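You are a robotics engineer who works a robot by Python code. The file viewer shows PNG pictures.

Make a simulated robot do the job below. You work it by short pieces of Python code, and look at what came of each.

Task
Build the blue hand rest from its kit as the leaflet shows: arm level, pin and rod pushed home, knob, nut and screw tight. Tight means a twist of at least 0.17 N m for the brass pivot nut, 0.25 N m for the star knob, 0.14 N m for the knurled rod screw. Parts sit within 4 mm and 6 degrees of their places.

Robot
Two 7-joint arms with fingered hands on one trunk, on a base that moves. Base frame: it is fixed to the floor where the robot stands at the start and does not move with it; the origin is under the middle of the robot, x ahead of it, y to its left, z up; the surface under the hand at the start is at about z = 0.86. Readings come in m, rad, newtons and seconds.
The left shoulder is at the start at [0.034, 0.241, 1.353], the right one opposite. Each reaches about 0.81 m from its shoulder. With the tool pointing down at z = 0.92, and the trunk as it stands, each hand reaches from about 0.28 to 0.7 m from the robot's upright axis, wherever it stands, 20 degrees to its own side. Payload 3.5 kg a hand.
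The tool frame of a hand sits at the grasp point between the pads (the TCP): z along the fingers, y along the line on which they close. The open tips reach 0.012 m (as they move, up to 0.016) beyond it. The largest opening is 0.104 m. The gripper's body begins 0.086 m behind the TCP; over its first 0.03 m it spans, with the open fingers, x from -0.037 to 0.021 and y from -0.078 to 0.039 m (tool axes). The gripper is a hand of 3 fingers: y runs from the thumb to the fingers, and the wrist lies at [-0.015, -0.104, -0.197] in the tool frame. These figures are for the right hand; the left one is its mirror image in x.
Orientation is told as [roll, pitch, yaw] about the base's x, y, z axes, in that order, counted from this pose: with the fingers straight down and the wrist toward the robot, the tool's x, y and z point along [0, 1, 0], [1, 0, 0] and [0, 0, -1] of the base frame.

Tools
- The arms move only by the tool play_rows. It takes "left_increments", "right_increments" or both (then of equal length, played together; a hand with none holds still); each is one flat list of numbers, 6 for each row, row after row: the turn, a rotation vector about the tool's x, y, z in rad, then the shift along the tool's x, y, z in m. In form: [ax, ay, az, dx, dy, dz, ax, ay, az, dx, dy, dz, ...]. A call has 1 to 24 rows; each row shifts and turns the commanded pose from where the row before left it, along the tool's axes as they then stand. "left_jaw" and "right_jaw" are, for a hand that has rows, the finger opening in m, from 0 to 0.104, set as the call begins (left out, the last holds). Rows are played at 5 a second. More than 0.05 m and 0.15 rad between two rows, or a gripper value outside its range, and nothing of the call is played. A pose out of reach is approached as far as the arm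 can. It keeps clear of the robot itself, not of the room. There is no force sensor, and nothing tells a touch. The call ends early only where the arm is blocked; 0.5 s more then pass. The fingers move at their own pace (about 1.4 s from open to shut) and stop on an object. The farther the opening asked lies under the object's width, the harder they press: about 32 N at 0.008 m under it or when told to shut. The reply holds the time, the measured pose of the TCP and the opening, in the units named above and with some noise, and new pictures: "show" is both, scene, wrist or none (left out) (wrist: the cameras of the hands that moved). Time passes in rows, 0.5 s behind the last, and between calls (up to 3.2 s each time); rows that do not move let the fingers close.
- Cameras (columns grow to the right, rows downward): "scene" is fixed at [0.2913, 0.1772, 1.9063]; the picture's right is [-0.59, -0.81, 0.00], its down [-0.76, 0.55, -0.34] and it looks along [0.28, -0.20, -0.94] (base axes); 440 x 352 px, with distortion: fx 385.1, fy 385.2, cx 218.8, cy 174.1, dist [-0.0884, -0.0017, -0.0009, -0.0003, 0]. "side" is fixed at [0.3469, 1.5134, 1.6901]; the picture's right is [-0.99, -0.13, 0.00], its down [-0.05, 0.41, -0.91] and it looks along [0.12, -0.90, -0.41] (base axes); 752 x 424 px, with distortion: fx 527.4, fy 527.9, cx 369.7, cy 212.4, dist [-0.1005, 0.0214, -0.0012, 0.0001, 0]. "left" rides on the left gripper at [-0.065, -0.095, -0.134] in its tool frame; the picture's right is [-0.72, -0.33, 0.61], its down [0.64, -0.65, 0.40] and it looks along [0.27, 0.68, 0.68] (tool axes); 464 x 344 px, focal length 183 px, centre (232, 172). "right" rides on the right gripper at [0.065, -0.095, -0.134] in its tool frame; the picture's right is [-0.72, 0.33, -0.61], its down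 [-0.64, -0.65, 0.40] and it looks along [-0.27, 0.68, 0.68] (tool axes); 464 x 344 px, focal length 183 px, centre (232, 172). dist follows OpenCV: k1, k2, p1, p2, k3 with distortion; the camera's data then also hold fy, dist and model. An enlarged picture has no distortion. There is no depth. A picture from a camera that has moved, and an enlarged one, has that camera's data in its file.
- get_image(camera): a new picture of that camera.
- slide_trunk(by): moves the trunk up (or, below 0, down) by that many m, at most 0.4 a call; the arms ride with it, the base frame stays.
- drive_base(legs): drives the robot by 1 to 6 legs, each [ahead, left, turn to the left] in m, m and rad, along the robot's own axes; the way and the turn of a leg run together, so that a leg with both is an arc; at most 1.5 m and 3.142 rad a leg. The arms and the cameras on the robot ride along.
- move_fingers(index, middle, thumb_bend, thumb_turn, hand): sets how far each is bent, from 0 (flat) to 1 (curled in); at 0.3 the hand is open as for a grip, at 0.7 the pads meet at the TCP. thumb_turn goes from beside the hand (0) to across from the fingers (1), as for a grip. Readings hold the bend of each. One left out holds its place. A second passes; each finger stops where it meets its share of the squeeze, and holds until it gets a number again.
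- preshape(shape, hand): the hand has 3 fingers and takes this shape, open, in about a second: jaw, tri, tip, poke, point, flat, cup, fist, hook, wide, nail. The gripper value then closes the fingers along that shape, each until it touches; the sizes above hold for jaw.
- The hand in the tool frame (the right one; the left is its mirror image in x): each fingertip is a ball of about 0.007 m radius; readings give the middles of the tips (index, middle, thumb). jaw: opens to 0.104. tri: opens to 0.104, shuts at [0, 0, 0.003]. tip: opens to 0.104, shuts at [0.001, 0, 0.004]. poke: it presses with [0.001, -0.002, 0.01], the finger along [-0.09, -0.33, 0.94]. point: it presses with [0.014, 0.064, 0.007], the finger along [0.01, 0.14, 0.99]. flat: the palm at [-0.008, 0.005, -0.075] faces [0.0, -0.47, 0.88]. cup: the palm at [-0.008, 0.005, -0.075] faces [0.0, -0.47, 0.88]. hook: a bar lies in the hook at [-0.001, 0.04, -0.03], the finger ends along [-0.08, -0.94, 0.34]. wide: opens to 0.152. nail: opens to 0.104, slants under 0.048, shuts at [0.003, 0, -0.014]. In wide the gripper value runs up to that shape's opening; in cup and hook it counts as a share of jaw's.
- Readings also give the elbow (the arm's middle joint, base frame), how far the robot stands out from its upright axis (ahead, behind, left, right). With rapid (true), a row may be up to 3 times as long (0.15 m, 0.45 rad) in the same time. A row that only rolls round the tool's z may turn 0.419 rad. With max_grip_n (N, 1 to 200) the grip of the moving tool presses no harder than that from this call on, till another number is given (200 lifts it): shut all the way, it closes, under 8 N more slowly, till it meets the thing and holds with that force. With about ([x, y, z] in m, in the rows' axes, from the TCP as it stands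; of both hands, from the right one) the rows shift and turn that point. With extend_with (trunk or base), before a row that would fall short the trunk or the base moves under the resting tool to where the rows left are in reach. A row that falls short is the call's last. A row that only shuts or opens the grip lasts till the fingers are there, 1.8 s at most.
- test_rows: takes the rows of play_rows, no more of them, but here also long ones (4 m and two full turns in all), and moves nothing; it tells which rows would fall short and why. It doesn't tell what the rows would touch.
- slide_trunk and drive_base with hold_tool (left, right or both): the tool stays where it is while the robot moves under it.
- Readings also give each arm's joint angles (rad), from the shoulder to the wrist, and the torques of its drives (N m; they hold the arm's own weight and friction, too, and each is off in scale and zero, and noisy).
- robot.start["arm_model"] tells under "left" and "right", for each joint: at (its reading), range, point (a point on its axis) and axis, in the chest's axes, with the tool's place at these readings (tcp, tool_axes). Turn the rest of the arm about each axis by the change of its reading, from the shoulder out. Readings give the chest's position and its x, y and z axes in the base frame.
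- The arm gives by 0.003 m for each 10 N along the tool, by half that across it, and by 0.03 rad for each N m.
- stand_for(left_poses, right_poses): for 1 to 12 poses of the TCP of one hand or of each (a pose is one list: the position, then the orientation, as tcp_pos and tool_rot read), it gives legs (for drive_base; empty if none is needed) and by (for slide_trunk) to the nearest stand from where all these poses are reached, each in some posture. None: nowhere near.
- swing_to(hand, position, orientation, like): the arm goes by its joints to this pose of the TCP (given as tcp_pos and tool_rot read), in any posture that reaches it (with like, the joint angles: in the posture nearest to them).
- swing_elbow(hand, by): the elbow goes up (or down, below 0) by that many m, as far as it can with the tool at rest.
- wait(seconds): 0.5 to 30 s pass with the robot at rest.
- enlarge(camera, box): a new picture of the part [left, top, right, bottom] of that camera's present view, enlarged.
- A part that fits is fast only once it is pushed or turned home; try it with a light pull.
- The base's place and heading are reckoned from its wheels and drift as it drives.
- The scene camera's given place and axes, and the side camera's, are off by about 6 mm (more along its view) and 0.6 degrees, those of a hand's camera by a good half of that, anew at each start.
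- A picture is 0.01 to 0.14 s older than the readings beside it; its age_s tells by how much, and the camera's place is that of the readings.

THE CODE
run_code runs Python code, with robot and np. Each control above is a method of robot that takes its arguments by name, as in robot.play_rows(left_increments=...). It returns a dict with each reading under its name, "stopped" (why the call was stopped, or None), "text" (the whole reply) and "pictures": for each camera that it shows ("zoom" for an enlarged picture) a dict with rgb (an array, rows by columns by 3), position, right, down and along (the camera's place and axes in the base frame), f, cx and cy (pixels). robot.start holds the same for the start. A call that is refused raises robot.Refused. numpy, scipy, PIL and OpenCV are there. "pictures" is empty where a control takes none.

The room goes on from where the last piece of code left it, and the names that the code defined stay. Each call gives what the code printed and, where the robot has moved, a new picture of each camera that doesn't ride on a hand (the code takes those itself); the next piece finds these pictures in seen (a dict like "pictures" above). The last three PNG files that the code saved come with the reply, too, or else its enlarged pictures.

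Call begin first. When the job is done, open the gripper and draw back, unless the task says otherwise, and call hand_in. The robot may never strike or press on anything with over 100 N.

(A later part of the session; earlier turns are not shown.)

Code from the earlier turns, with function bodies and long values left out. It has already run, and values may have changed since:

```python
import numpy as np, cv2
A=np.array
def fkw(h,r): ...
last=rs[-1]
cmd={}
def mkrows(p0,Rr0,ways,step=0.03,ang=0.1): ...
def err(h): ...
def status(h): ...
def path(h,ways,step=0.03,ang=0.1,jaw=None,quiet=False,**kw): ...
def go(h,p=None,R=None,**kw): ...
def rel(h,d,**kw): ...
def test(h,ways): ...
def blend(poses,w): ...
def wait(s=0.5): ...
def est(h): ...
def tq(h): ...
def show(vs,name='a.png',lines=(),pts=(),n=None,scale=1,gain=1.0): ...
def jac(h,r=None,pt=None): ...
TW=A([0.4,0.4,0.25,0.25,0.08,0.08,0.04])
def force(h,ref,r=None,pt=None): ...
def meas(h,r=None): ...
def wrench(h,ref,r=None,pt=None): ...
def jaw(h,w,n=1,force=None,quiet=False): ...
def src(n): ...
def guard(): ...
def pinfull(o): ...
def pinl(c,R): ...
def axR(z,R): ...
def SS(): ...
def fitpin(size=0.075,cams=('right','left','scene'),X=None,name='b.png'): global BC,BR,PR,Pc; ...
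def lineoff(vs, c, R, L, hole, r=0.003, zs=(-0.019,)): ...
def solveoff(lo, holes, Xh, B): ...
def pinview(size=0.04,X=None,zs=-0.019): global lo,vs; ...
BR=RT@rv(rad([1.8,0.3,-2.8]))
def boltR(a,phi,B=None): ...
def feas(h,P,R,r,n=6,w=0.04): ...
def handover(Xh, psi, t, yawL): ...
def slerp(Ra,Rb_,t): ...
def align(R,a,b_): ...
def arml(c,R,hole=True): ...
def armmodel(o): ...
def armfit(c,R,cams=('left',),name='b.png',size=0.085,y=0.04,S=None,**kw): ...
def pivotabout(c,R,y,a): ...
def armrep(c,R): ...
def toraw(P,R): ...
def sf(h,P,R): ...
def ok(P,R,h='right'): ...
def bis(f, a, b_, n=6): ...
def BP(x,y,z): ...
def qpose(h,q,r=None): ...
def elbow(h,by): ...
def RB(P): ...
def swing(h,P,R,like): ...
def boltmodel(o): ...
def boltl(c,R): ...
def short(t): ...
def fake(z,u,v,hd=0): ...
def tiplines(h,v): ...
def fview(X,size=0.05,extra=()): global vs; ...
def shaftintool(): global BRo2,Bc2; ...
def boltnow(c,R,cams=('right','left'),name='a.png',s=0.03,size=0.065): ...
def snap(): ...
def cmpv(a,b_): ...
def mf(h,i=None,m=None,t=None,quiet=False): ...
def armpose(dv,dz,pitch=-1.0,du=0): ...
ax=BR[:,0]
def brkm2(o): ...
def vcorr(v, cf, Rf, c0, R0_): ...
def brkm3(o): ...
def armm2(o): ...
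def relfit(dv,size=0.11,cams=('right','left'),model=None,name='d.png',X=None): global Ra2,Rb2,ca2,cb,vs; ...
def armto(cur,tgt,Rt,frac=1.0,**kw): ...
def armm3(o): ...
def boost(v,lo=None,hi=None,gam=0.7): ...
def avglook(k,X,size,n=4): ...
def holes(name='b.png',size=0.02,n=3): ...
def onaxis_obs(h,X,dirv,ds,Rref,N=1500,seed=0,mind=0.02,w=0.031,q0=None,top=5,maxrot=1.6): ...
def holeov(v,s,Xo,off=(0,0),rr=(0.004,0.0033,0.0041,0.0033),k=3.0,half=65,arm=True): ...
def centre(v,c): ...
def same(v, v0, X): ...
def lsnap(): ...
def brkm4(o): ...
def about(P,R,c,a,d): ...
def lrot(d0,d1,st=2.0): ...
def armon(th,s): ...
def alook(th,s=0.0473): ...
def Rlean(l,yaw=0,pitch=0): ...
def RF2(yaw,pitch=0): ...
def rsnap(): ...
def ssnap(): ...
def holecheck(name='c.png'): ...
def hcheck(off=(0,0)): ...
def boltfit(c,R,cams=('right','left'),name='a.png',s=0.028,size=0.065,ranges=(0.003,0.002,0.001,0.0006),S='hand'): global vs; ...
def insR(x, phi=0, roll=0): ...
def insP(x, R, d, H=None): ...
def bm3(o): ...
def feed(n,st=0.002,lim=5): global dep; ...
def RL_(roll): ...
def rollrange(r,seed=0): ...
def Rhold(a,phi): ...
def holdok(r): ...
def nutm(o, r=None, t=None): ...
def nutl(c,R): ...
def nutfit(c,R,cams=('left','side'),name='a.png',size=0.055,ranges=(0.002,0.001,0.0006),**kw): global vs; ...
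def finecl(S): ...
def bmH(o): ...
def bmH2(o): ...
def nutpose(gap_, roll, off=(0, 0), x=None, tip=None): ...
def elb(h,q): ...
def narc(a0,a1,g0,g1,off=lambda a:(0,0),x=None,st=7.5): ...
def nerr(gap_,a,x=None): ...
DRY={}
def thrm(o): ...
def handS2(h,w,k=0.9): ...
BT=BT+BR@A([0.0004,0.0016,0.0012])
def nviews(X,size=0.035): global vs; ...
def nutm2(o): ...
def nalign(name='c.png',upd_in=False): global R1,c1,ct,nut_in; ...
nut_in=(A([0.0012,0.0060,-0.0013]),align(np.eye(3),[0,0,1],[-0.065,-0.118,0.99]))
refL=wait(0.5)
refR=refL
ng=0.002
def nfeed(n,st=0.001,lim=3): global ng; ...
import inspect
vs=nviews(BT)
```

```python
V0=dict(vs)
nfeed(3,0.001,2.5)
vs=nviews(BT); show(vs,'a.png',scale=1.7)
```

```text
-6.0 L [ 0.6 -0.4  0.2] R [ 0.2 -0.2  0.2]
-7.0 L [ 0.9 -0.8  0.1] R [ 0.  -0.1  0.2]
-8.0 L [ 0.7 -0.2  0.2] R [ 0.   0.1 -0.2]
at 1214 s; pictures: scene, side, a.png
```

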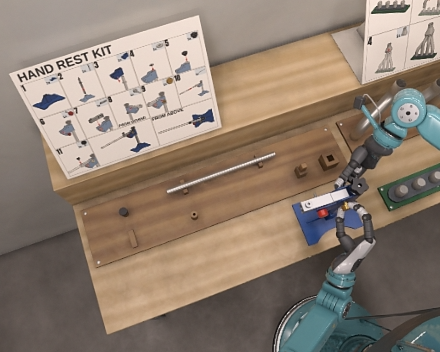

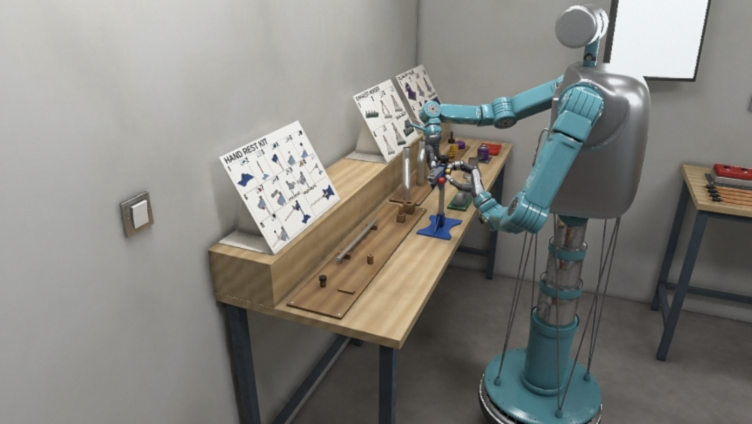

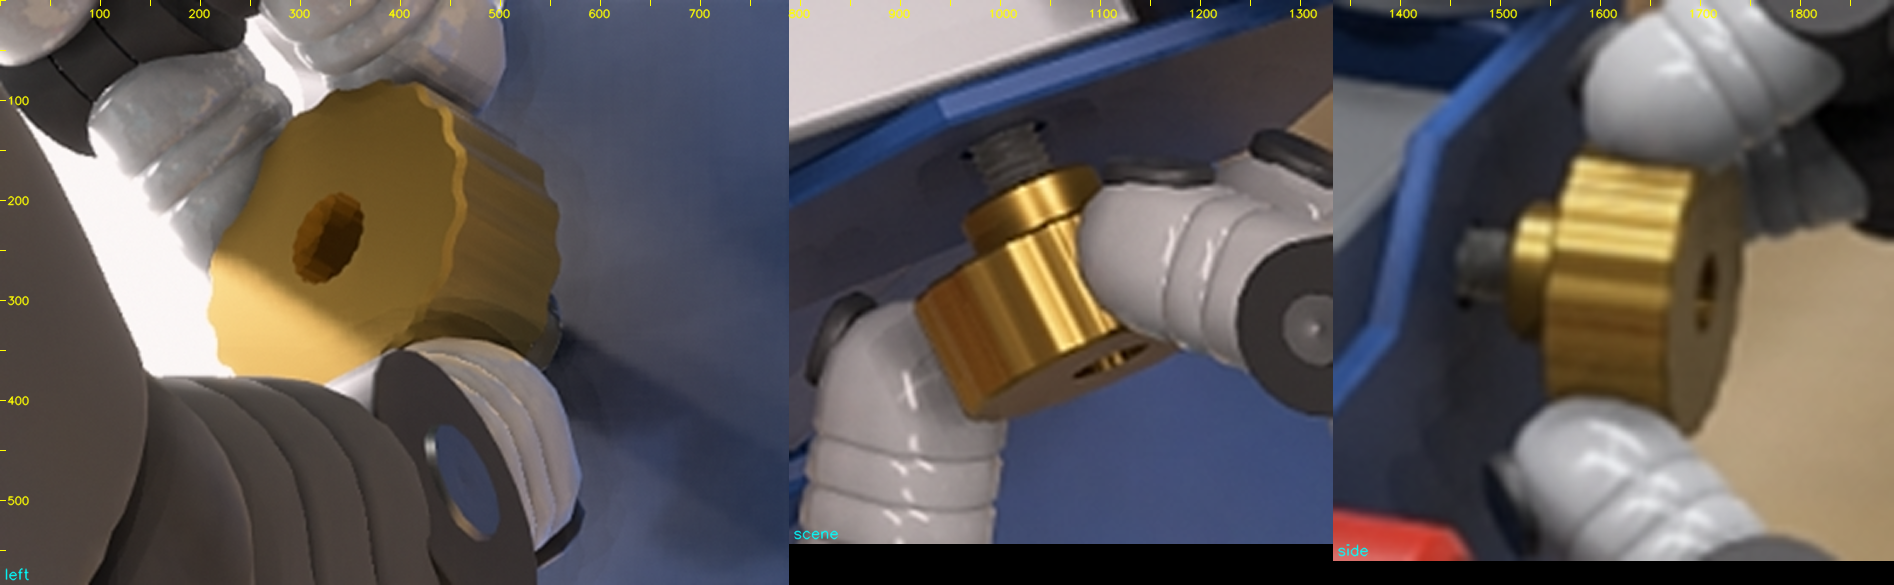

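```python
nfeed(3,0.001,2.5)
vs=nviews(BT); show(vs,'a.png',scale=1.7)
```

```text
-9.0 L [ 1.1 -0.6 -0. ] R [ 0.1 -0.2  0.2]
-10.0 L [ 0.6 -0.8 -0.3] R [ 0.5  0.2 -0.3]
-11.0 L [ 1.1 -0.2 -0.7] R [-0.5 -0.5  0.3]
at 1215 s; pictures: scene, side, a.png
```

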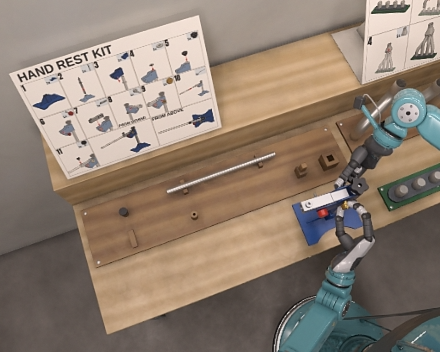

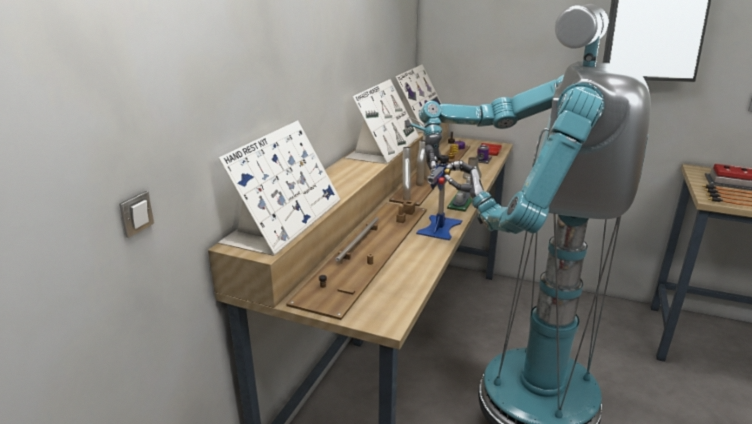

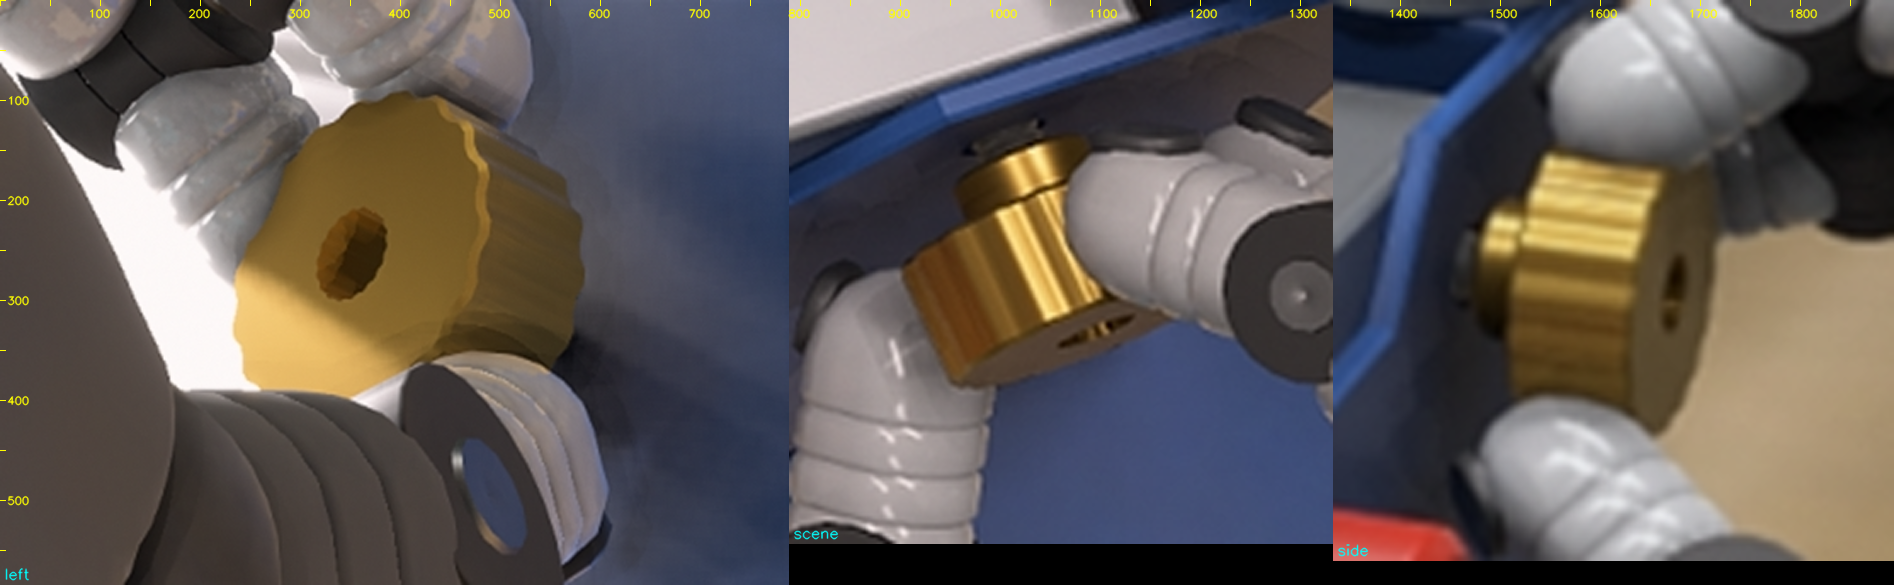

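```python
V1=dict(vs)
nfeed(4,0.0005,2.5)
vs=nviews(BT); show(vs,'a.png',scale=1.7)
print(nerr(ng,-50))
```

```text
-11.5 L [ 2.9 -0.9 -0.9] R [-0.9 -0.4  0.2]
(array([ 0.6927, -1.4512,  0.7376]), array([-0.5732,  0.4578,  0.4618]))
at 1216 s; pictures: scene, side, a.png
```

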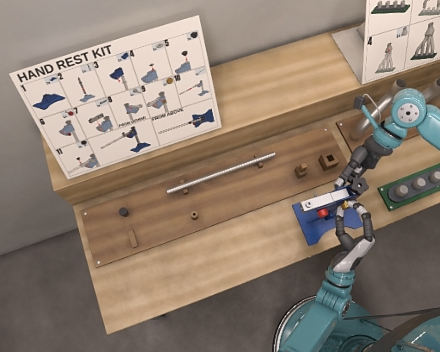

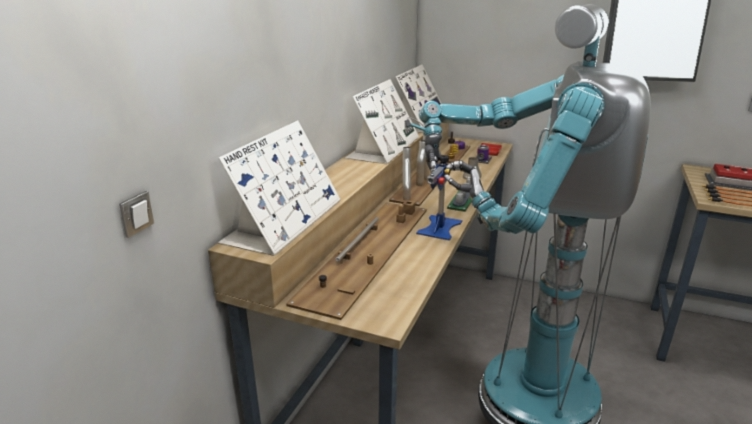

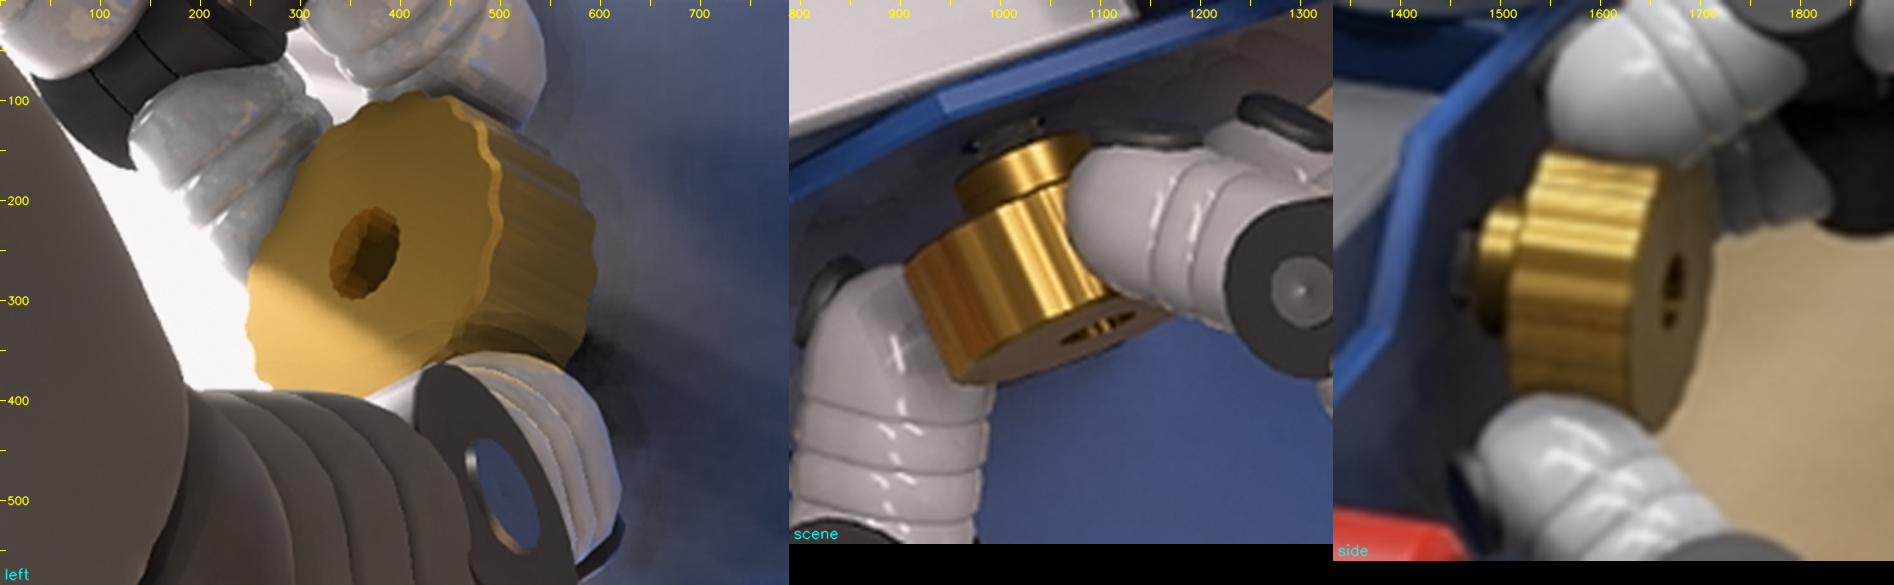

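```python
print(type(DRY), len(DRY))
try:
    for k in (DRY if isinstance(DRY,dict) else range(len(DRY))):
        d=DRY[k]
        if isinstance(d,dict): print(k, A(d['left_joint angles']).round(2), A(d['left_joint torques']).round(2))
        else: print(k, [ (x if not isinstance(x,dict) else (A(x['left_joint angles']).round(2).tolist(), A(x['left_joint torques']).round(2).tolist())) for x in d])
except Exception as e: print(e)
print(A(last['left_joint angles']).round(2), tq('left').round(2), A(refL['left_joint torques']).round(2), TW)
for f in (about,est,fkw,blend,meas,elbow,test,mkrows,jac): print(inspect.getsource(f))
```

```text
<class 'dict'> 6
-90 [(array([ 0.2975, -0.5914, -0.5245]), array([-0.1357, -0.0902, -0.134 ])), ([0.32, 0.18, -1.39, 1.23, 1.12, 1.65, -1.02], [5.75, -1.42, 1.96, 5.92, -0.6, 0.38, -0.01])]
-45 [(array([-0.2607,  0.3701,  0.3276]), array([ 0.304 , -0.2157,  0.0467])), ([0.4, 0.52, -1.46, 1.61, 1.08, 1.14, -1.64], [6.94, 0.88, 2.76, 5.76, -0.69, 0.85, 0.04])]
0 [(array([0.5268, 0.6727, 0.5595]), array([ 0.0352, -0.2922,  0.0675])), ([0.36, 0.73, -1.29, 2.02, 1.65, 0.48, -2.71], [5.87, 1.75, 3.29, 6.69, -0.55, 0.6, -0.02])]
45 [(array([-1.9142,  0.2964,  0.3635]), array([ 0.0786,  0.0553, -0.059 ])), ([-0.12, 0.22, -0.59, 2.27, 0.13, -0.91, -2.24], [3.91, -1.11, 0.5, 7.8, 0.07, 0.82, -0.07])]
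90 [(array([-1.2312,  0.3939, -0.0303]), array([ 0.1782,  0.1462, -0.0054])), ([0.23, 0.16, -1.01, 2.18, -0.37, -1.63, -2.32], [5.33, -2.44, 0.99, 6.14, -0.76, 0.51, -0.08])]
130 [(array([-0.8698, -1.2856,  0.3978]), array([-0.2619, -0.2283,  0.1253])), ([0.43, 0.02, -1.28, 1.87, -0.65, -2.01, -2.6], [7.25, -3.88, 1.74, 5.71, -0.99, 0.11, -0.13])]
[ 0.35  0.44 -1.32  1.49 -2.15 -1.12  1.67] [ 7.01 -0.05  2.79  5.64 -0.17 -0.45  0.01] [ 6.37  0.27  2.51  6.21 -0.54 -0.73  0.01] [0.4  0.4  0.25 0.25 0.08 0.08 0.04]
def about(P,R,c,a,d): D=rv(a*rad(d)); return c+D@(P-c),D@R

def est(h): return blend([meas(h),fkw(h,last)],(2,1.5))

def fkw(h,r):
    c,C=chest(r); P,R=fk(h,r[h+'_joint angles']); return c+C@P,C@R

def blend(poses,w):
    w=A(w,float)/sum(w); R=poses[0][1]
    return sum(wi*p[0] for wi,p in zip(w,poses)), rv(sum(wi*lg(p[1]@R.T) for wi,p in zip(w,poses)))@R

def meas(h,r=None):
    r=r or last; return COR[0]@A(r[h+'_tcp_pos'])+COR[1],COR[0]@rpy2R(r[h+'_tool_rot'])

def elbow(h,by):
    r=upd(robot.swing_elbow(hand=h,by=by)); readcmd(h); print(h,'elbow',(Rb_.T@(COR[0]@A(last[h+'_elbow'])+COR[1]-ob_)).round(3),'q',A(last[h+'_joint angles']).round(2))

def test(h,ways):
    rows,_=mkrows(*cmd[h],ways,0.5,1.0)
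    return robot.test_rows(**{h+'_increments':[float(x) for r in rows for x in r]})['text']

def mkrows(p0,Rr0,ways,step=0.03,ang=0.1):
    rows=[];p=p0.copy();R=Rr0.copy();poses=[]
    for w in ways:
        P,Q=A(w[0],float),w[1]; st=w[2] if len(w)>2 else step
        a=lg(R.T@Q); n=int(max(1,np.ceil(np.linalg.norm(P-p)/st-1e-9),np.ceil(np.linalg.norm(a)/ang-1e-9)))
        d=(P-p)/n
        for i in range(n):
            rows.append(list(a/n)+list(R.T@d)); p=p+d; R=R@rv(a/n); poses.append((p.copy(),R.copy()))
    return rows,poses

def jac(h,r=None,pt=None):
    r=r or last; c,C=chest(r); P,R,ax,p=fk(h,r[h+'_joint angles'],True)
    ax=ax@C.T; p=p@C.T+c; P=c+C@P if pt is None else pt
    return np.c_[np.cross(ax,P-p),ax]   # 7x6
at 1216 s; pictures: none, as the robot has not moved
```

```python
PITCH=0.00125
na=-50.0
cN=cmd['left'][0]+cmd['left'][1]@nut_in[0]+ax*0.0055
dN=BR.T@(cN-BT); print('nut axis by cmd vs BT',(dN*1000).round(2))
NAX=BT+BR@A([0,dN[1],dN[2]])*0.5
def nturn(da,push=0.0,st=5.0,pr=True):
    global na,ng
    P,Q=cmd['left']; n=max(1,int(np.ceil(abs(da)/st))); ways=[]
    for t in np.linspace(0,1,n+1)[1:]:
        p,R=about(P,Q,NAX,ax,da*t); ways.append((p+ax*t*(PITCH*da/360+push),R))
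    path('left',ways,ang=0.149,quiet=True); na+=da; ng-=PITCH*da/360+push
    e=err('left')
    if pr: print('a',na,'ng',round(ng*1000,2),'err',(BR.T@e[0]).round(1),(BR.T@e[1]).round(2),'Rforce',force('right',refR).round(1),'Rtq',wrench('right',refR)[1].round(2),'q',A(last['left_joint angles']).round(2),'tq',tq('left')[4:].round(2))
for i in range(3): nturn(15)
vs=nviews(BT); show(vs,'a.png',scale=1.7)
```

```text
nut axis by cmd vs BT [ 1.48 -0.34  1.17]
a -35.0 ng -11.55 err [-0.7 -0.4  0.6] [-0.12  0.24  0.06] Rforce [-0.8 -0.4  0. ] Rtq [ 0.05 -0.02 -0.07] q [ 0.35  0.55 -1.3   1.65 -2.12 -0.9   1.45] tq [-0.25 -0.74 -0.01]
a -20.0 ng -11.6 err [-0.2 -0.2  0.9] [ 0.17 -0.25 -0.36] Rforce [-2.2 -0.4  0.4] Rtq [-0.13  0.48  0.47] q [ 0.35  0.62 -1.25  1.78 -2.04 -0.65  1.2 ] tq [-0.21 -0.93 -0.01]
a -5.0 ng -11.66 err [ 1.  -0.8 -1.5] [ 0.12 -0.09 -0.14] Rforce [-1.7 -0.8  0.3] Rtq [-0.05 -0.35 -0.37] q [ 0.28  0.65 -1.11  1.92 -1.78 -0.36  0.75] tq [-0.16 -0.86  0.01]
at 1219 s; pictures: scene, side, a.png
```

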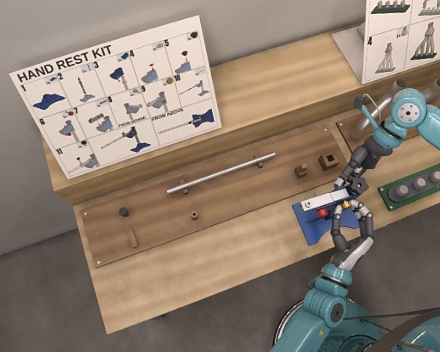

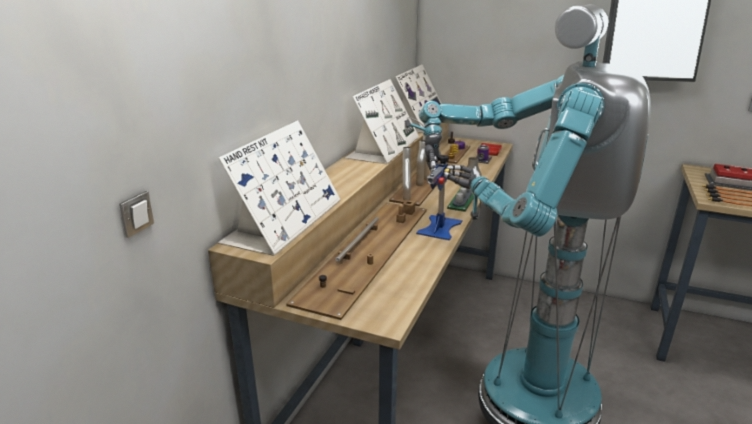

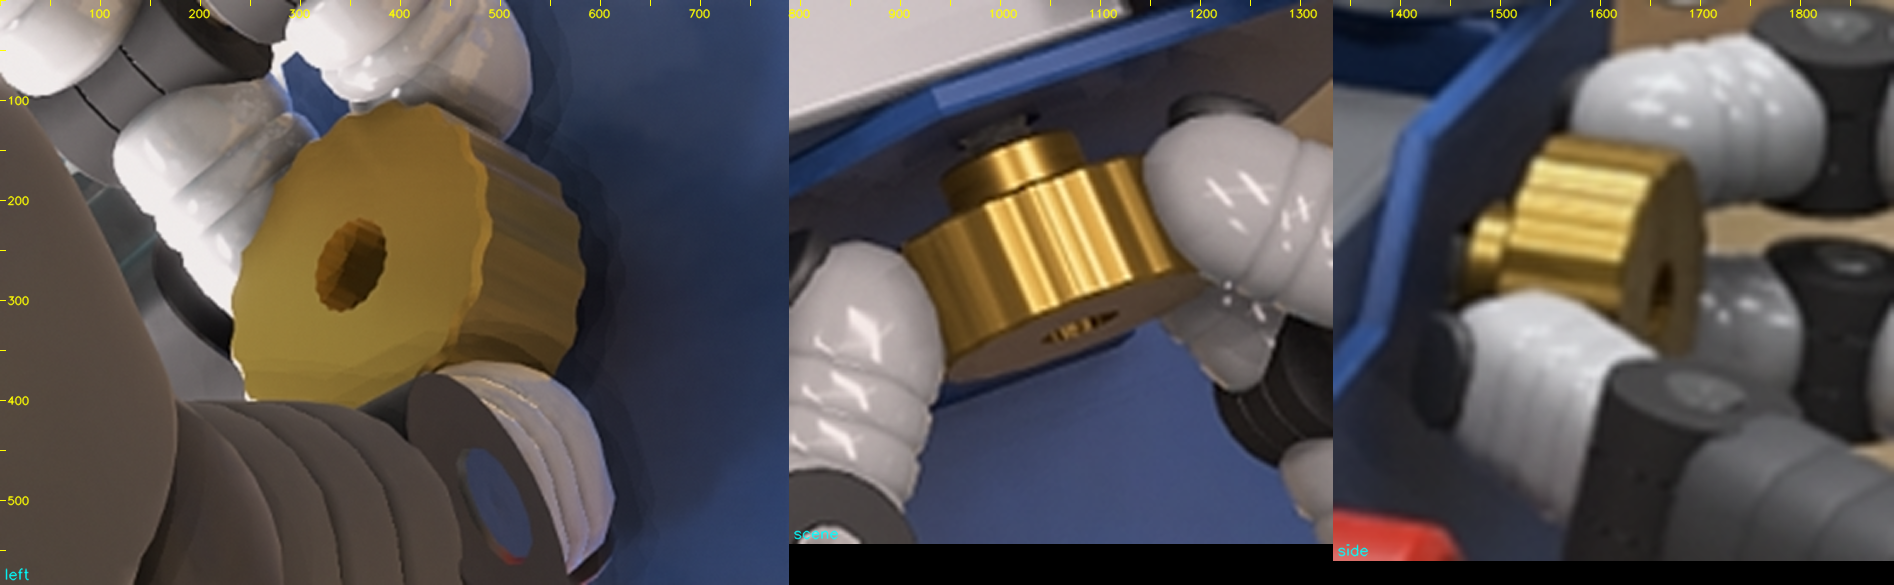

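```python
for i in range(4): nturn(8,st=2.0)
vs=nviews(BT); show(vs,'a.png',scale=1.7)
```

```text
a 3.0 ng -11.68 err [ 0.9  0.4 -1.1] [ 0.18 -0.15 -0.29] Rforce [-2.3 -0.1 -0.3] Rtq [-0.12  0.01  0.  ] q [ 0.2   0.63 -0.99  1.98 -1.37 -0.21  0.21] tq [-0.24 -0.81 -0.01]
a 11.0 ng -11.71 err [ 2.  -1.  -0.7] [-0.05 -0.24 -0.12] Rforce [-1.9 -0.1 -0.4] Rtq [-0.03 -0.18 -0.21] q [ 0.41  0.71 -1.22  2.03 -0.97 -0.38 -0.15] tq [-0.26 -0.35 -0.05]
a 19.0 ng -11.74 err [ 0.3 -0.4 -2.6] [ 0.12  0.06 -0.17] Rforce [-1.5 -0.4 -0.5] Rtq [-0.14 -0.04 -0.01] q [ 0.58  0.75 -1.39  2.09 -0.72 -0.52 -0.39] tq [-0.19 -0.49  0.01]
a 27.0 ng -11.77 err [ 1.6 -2.1 -2.6] [ 0.18 -0.04  0.01] Rforce [-0.4 -0.2 -0.5] Rtq [ 0.06 -0.3  -0.34] q [ 0.7   0.74 -1.5   2.13 -0.53 -0.65 -0.58] tq [-0.37 -0.06 -0.01]
at 1224 s; pictures: scene, side, a.png
```

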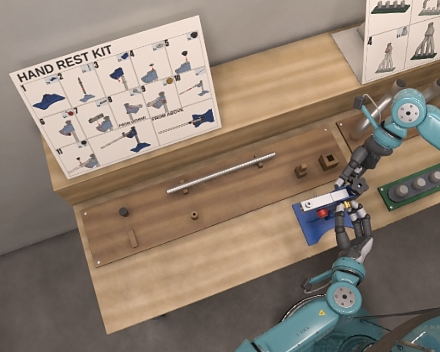

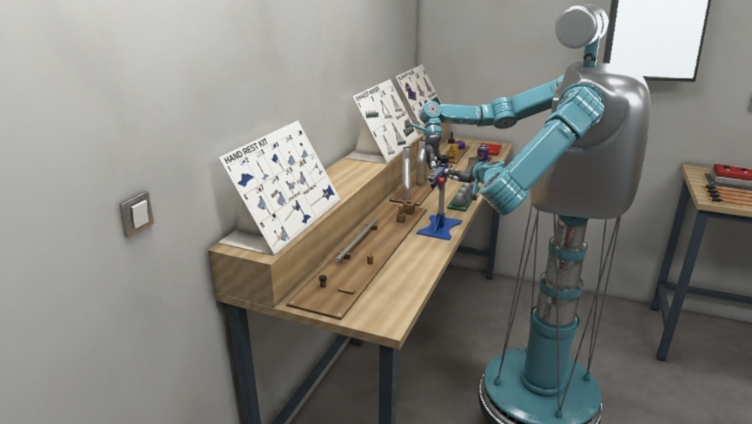

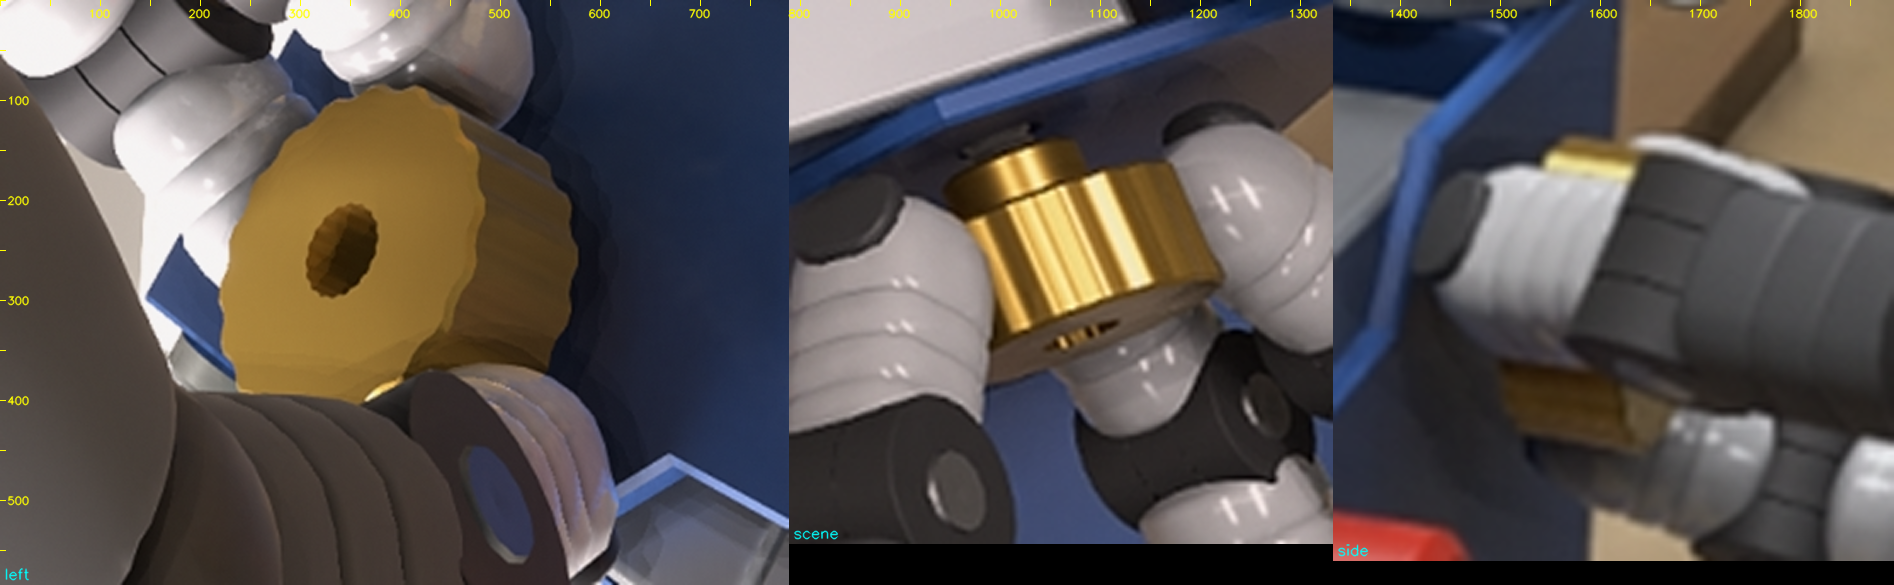

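```python
for i in range(4): nturn(15.75,st=4.0)
vs=nviews(BT); show(vs,'a.png',scale=1.7)
```

```text
a 42.75 ng -11.82 err [ 0.4 -0.8 -1.3] [-0.09 -0.14 -0.21] Rforce [-1.4 -0.3 -0.4] Rtq [-0.05  0.13  0.13] q [ 0.89  0.69 -1.64  2.19 -0.26 -0.89 -0.87] tq [-0.48 -0.11 -0.05]
a 58.5 ng -11.88 err [ 0.3 -0.6 -1. ] [ 0.47 -0.08 -0.21] Rforce [-0.2  0.3 -0.9] Rtq [-0.04 -0.37 -0.38] q [ 1.02  0.59 -1.71  2.21 -0.04 -1.16 -1.1 ] tq [-0.66 -0.06 -0.09]
a 74.25 ng -11.93 err [-0.8 -0.2 -2. ] [-0.01 -0.1  -0.16] Rforce [-0.3 -0.2 -0.7] Rtq [-0.01  0.11  0.1 ] q [ 1.11  0.46 -1.77  2.18  0.1  -1.4  -1.25] tq [-0.62 -0.31  0.03]
a 90.0 ng -11.99 err [-1.  -0.9 -1.6] [-0.11 -0.3  -0.34] Rforce [-0.2  0.2 -0.7] Rtq [-0.02 -0.46 -0.43] q [ 1.16  0.32 -1.81  2.12  0.22 -1.63 -1.38] tq [-0.9  -0.14 -0.1 ]
at 1229 s; pictures: scene, side, a.png
```

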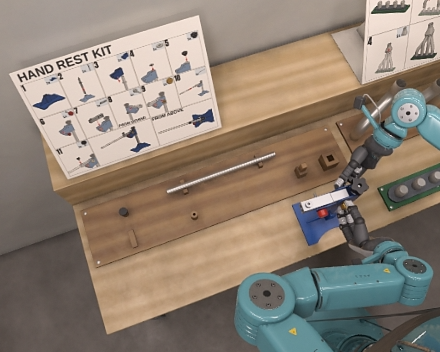

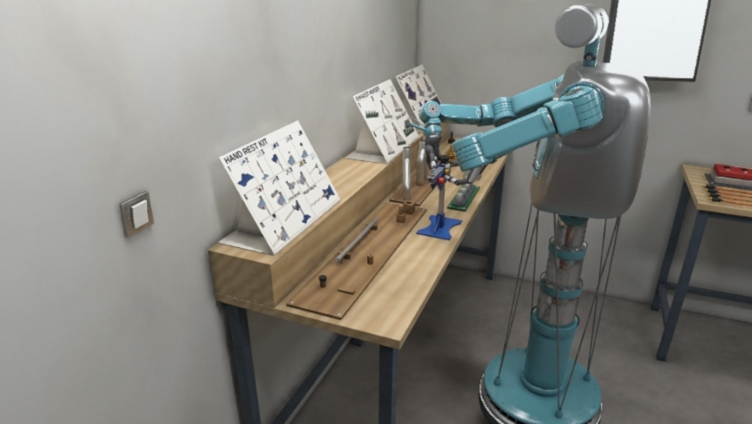

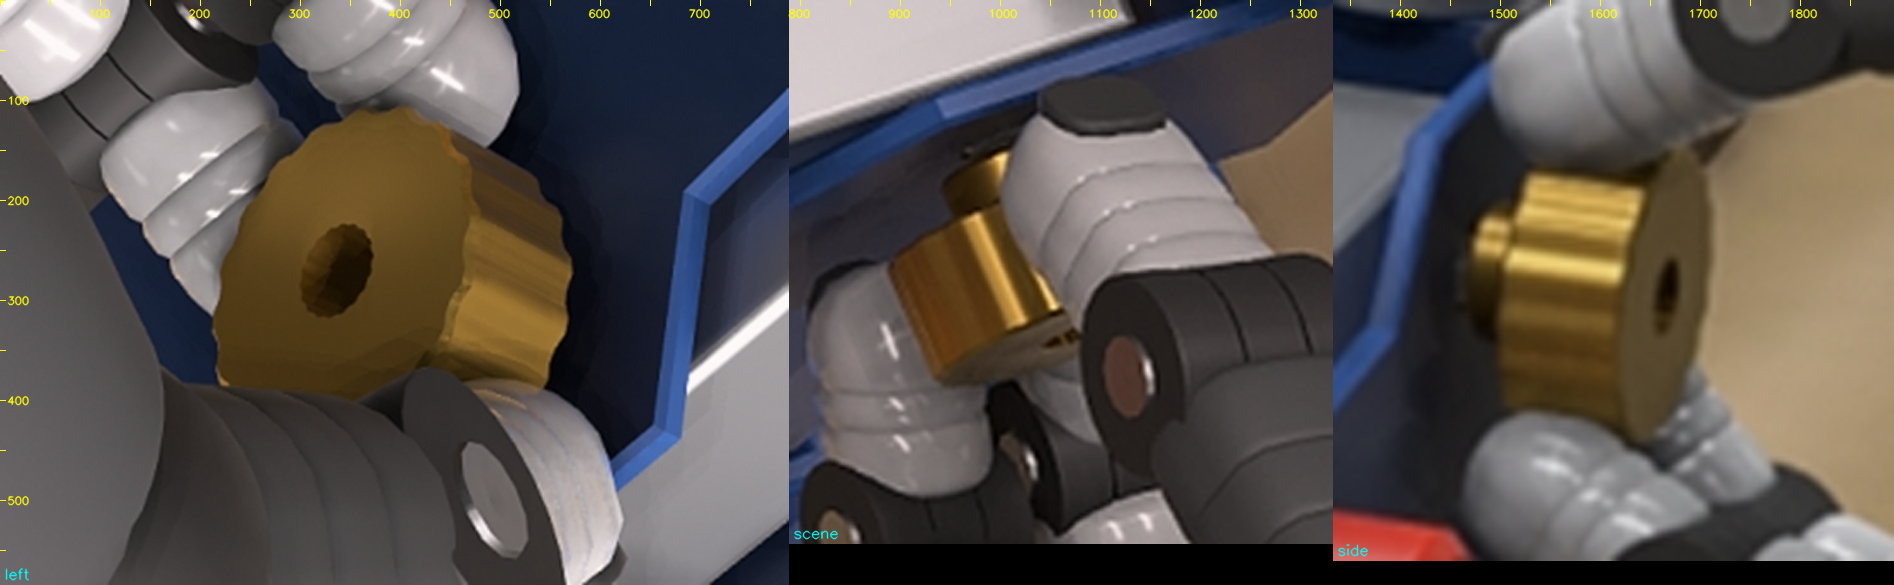

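```python
V2=dict(vs); r0=last
for i in range(4):
    rel('left',-ax*0.0005,quiet=True); ng+=0.0005
    print(round(ng*1000,2),'L',force('left',r0).round(1),'R',force('right',refR).round(1))
vs=nviews(BT); show(vs,'a.png',scale=1.7)
```

```text
-11.49 L [-0.1 -0.1 -0.3] R [-0.2  0.1 -0.7]
-10.99 L [-3.4  1.3  0.6] R [ 1.2  0.4 -1.3]
-10.49 L [-2.3  0.9 -0.3] R [ 1.1  0.2 -1.2]
-9.99 L [-4.3  1.6  0.8] R [ 1.3  0.3 -1.3]
at 1231 s; pictures: scene, side, a.png
```

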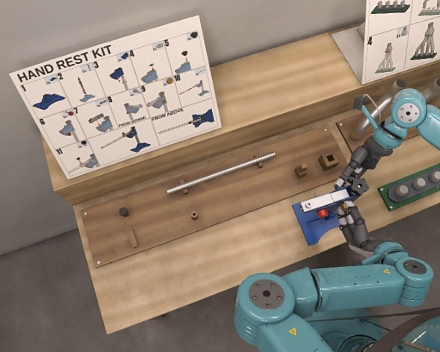

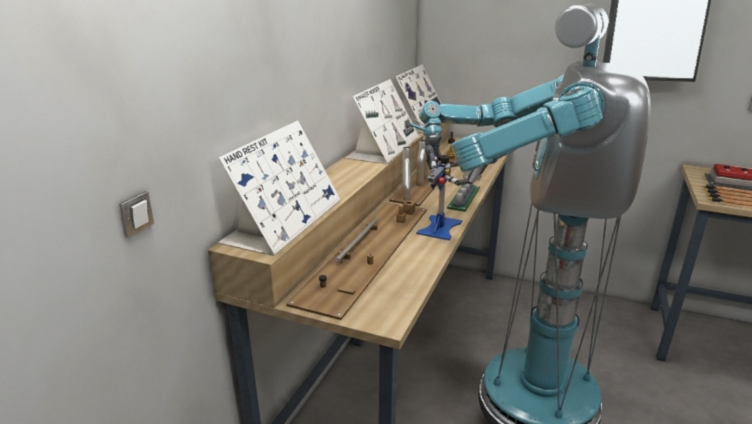

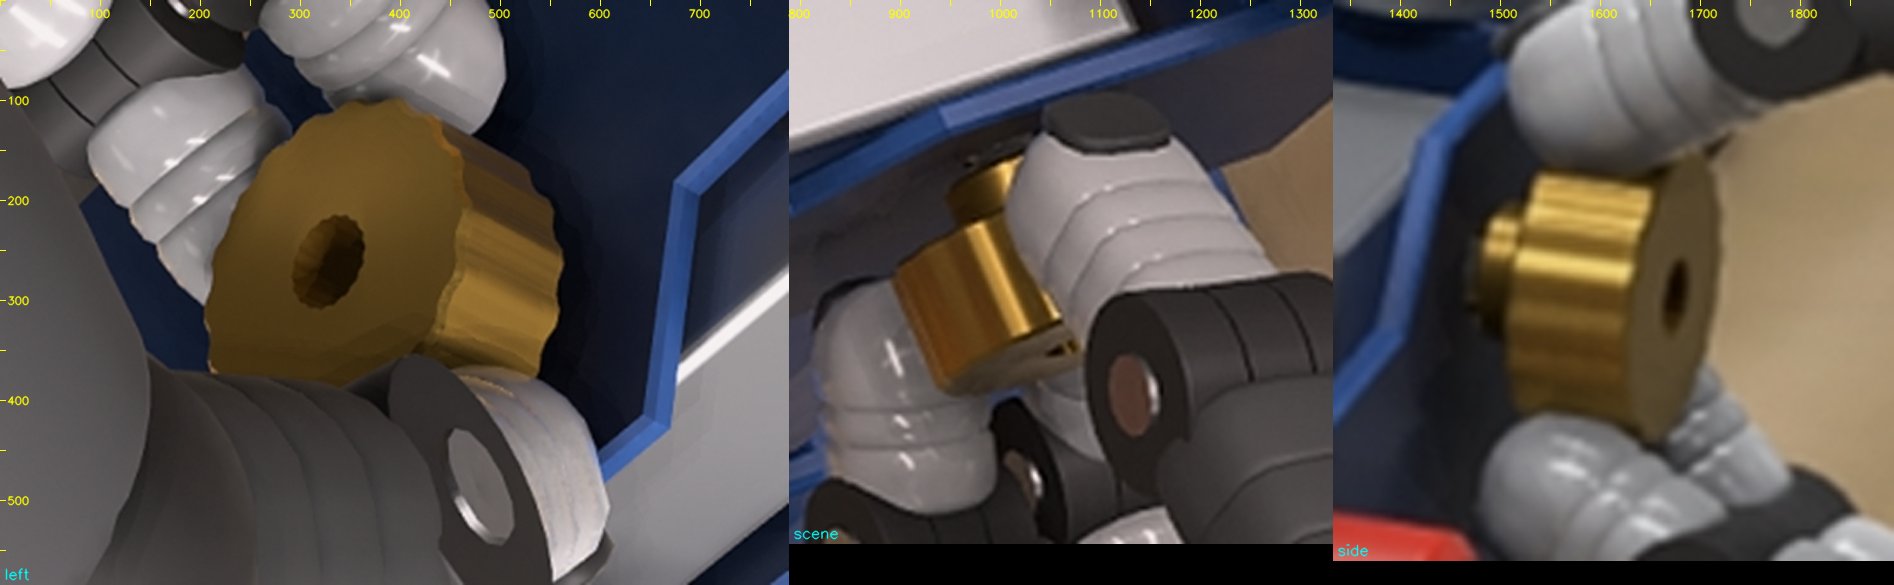

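```python
rel('left',ax*0.0015,quiet=True); ng-=0.0015
print(round(ng*1000,2),'L',force('left',r0).round(1),'R',force('right',refR).round(1))
for i in range(3): nturn(38/3,st=4.0)
vs=nviews(BT); show(vs,'a.png',scale=1.7)
print(last['left_bend'],last['left_width'],(A(last['left_fingertips'])*1000).round(1))
```

```text
-11.49 L [-1.5  0.7 -0.8] R [ 1.1 -0.1 -0.9]
a 102.66666666666667 ng -11.53 err [-0.2 -1.7 -2.2] [ 0.12 -0.05  0.14] Rforce [ 0.4  0.1 -0.9] Rtq [-0.06 -0.08 -0.06] q [ 1.19  0.21 -1.84  2.03  0.3  -1.79 -1.49] tq [-0.69 -0.26 -0.09]
a 115.33333333333334 ng -11.57 err [-0.1 -1.4 -2.3] [-0.12 -0.24 -0.14] Rforce [ 0.7  0.3 -1.4] Rtq [-0.12 -0.05 -0.05] q [ 1.22  0.11 -1.89  1.94  0.36 -1.92 -1.58] tq [-0.42 -0.43 -0.14]
a 128.0 ng -11.62 err [-1.  -1.5 -2.7] [ 0.11 -0.28 -0.03] Rforce [ 0.7  0.8 -1.6] Rtq [0.   0.17 0.19] q [ 1.26 -0.01 -1.97  1.83  0.46 -2.01 -1.64] tq [-0.34 -0.39 -0.16]
[0.6, 0.61, 0.64, 1.0] 0.0197 [[ -9.7  20.7   4.2]
 [  8.7  17.6   5.5]
 [ -0.3 -13.8   2.9]]
at 1235 s; pictures: scene, side, a.png
```

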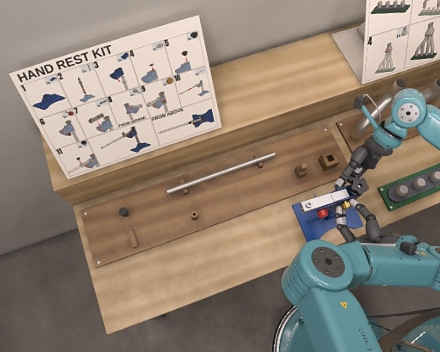

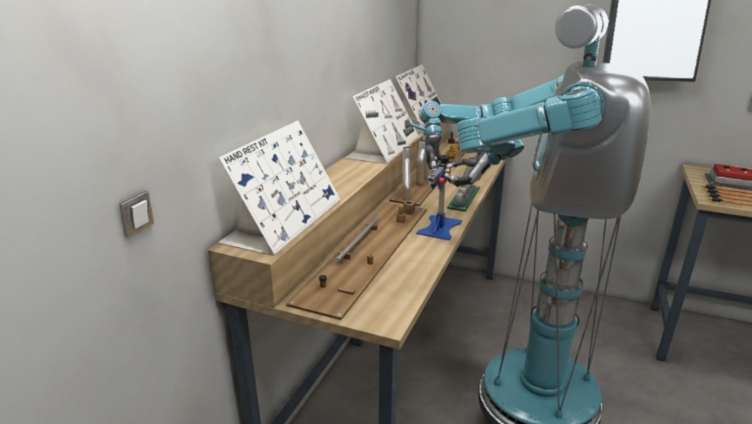

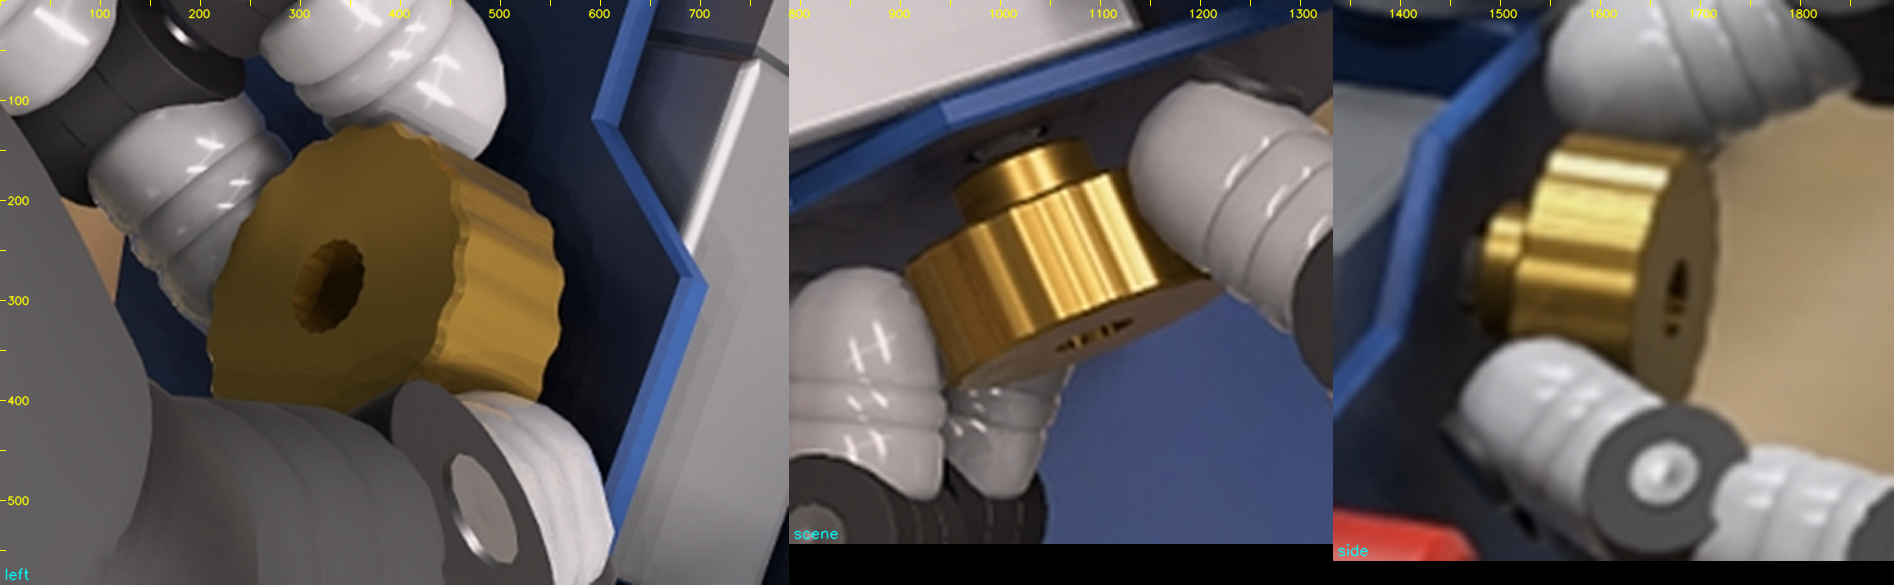

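```python
mf('left',t=0.585); jaw('left',0.034,n=3); wait(0.5)
print(last['left_shape'],last['left_bend'],last['left_width'],(A(last['left_fingertips'])*1000).round(1), 'R',force('right',refR).round(1)); status('left')
vs=nviews(BT); show(vs,'a.png',scale=1.7)
```

```text
left cmd off record by mm [-1.  -1.6 -1.8] deg [ 0.05 -0.16 -0.01]
left {'thumb_bend': 0.585} -> fingers 0.0253 [0.59, 0.6, 0.61, 1.0] [[-10.3, 20.4, 4.8], [8.7, 18.7, 5.1], [-0.7, -18.6, 3.1]]
left tri w 0.0316 tips [[-8.9, 23.9, 4.6], [9.0, 23.6, 3.1], [0.1, -25.0, 2.9]] [0.56, 0.56, 0.58, 1.0]
tri [0.56, 0.56, 0.58, 1.0] 0.0316 [[ -8.9  23.9   4.6]
 [  9.   23.6   3.1]
 [  0.1 -25.    2.9]] R [ 0.1  0.2 -0.6]
left t 1237.9 p [ 0.3039 -0.2003  1.0836] rpy [-78.2  51.7  82.3] err mm [-0.3  0.5 -1.2] deg [-0.08  0.05 -0.02] w 0.0316 q [ 1.26 -0.01 -1.97  1.83  0.46 -2.01 -1.64]
at 1238 s; pictures: scene, side, a.png
```

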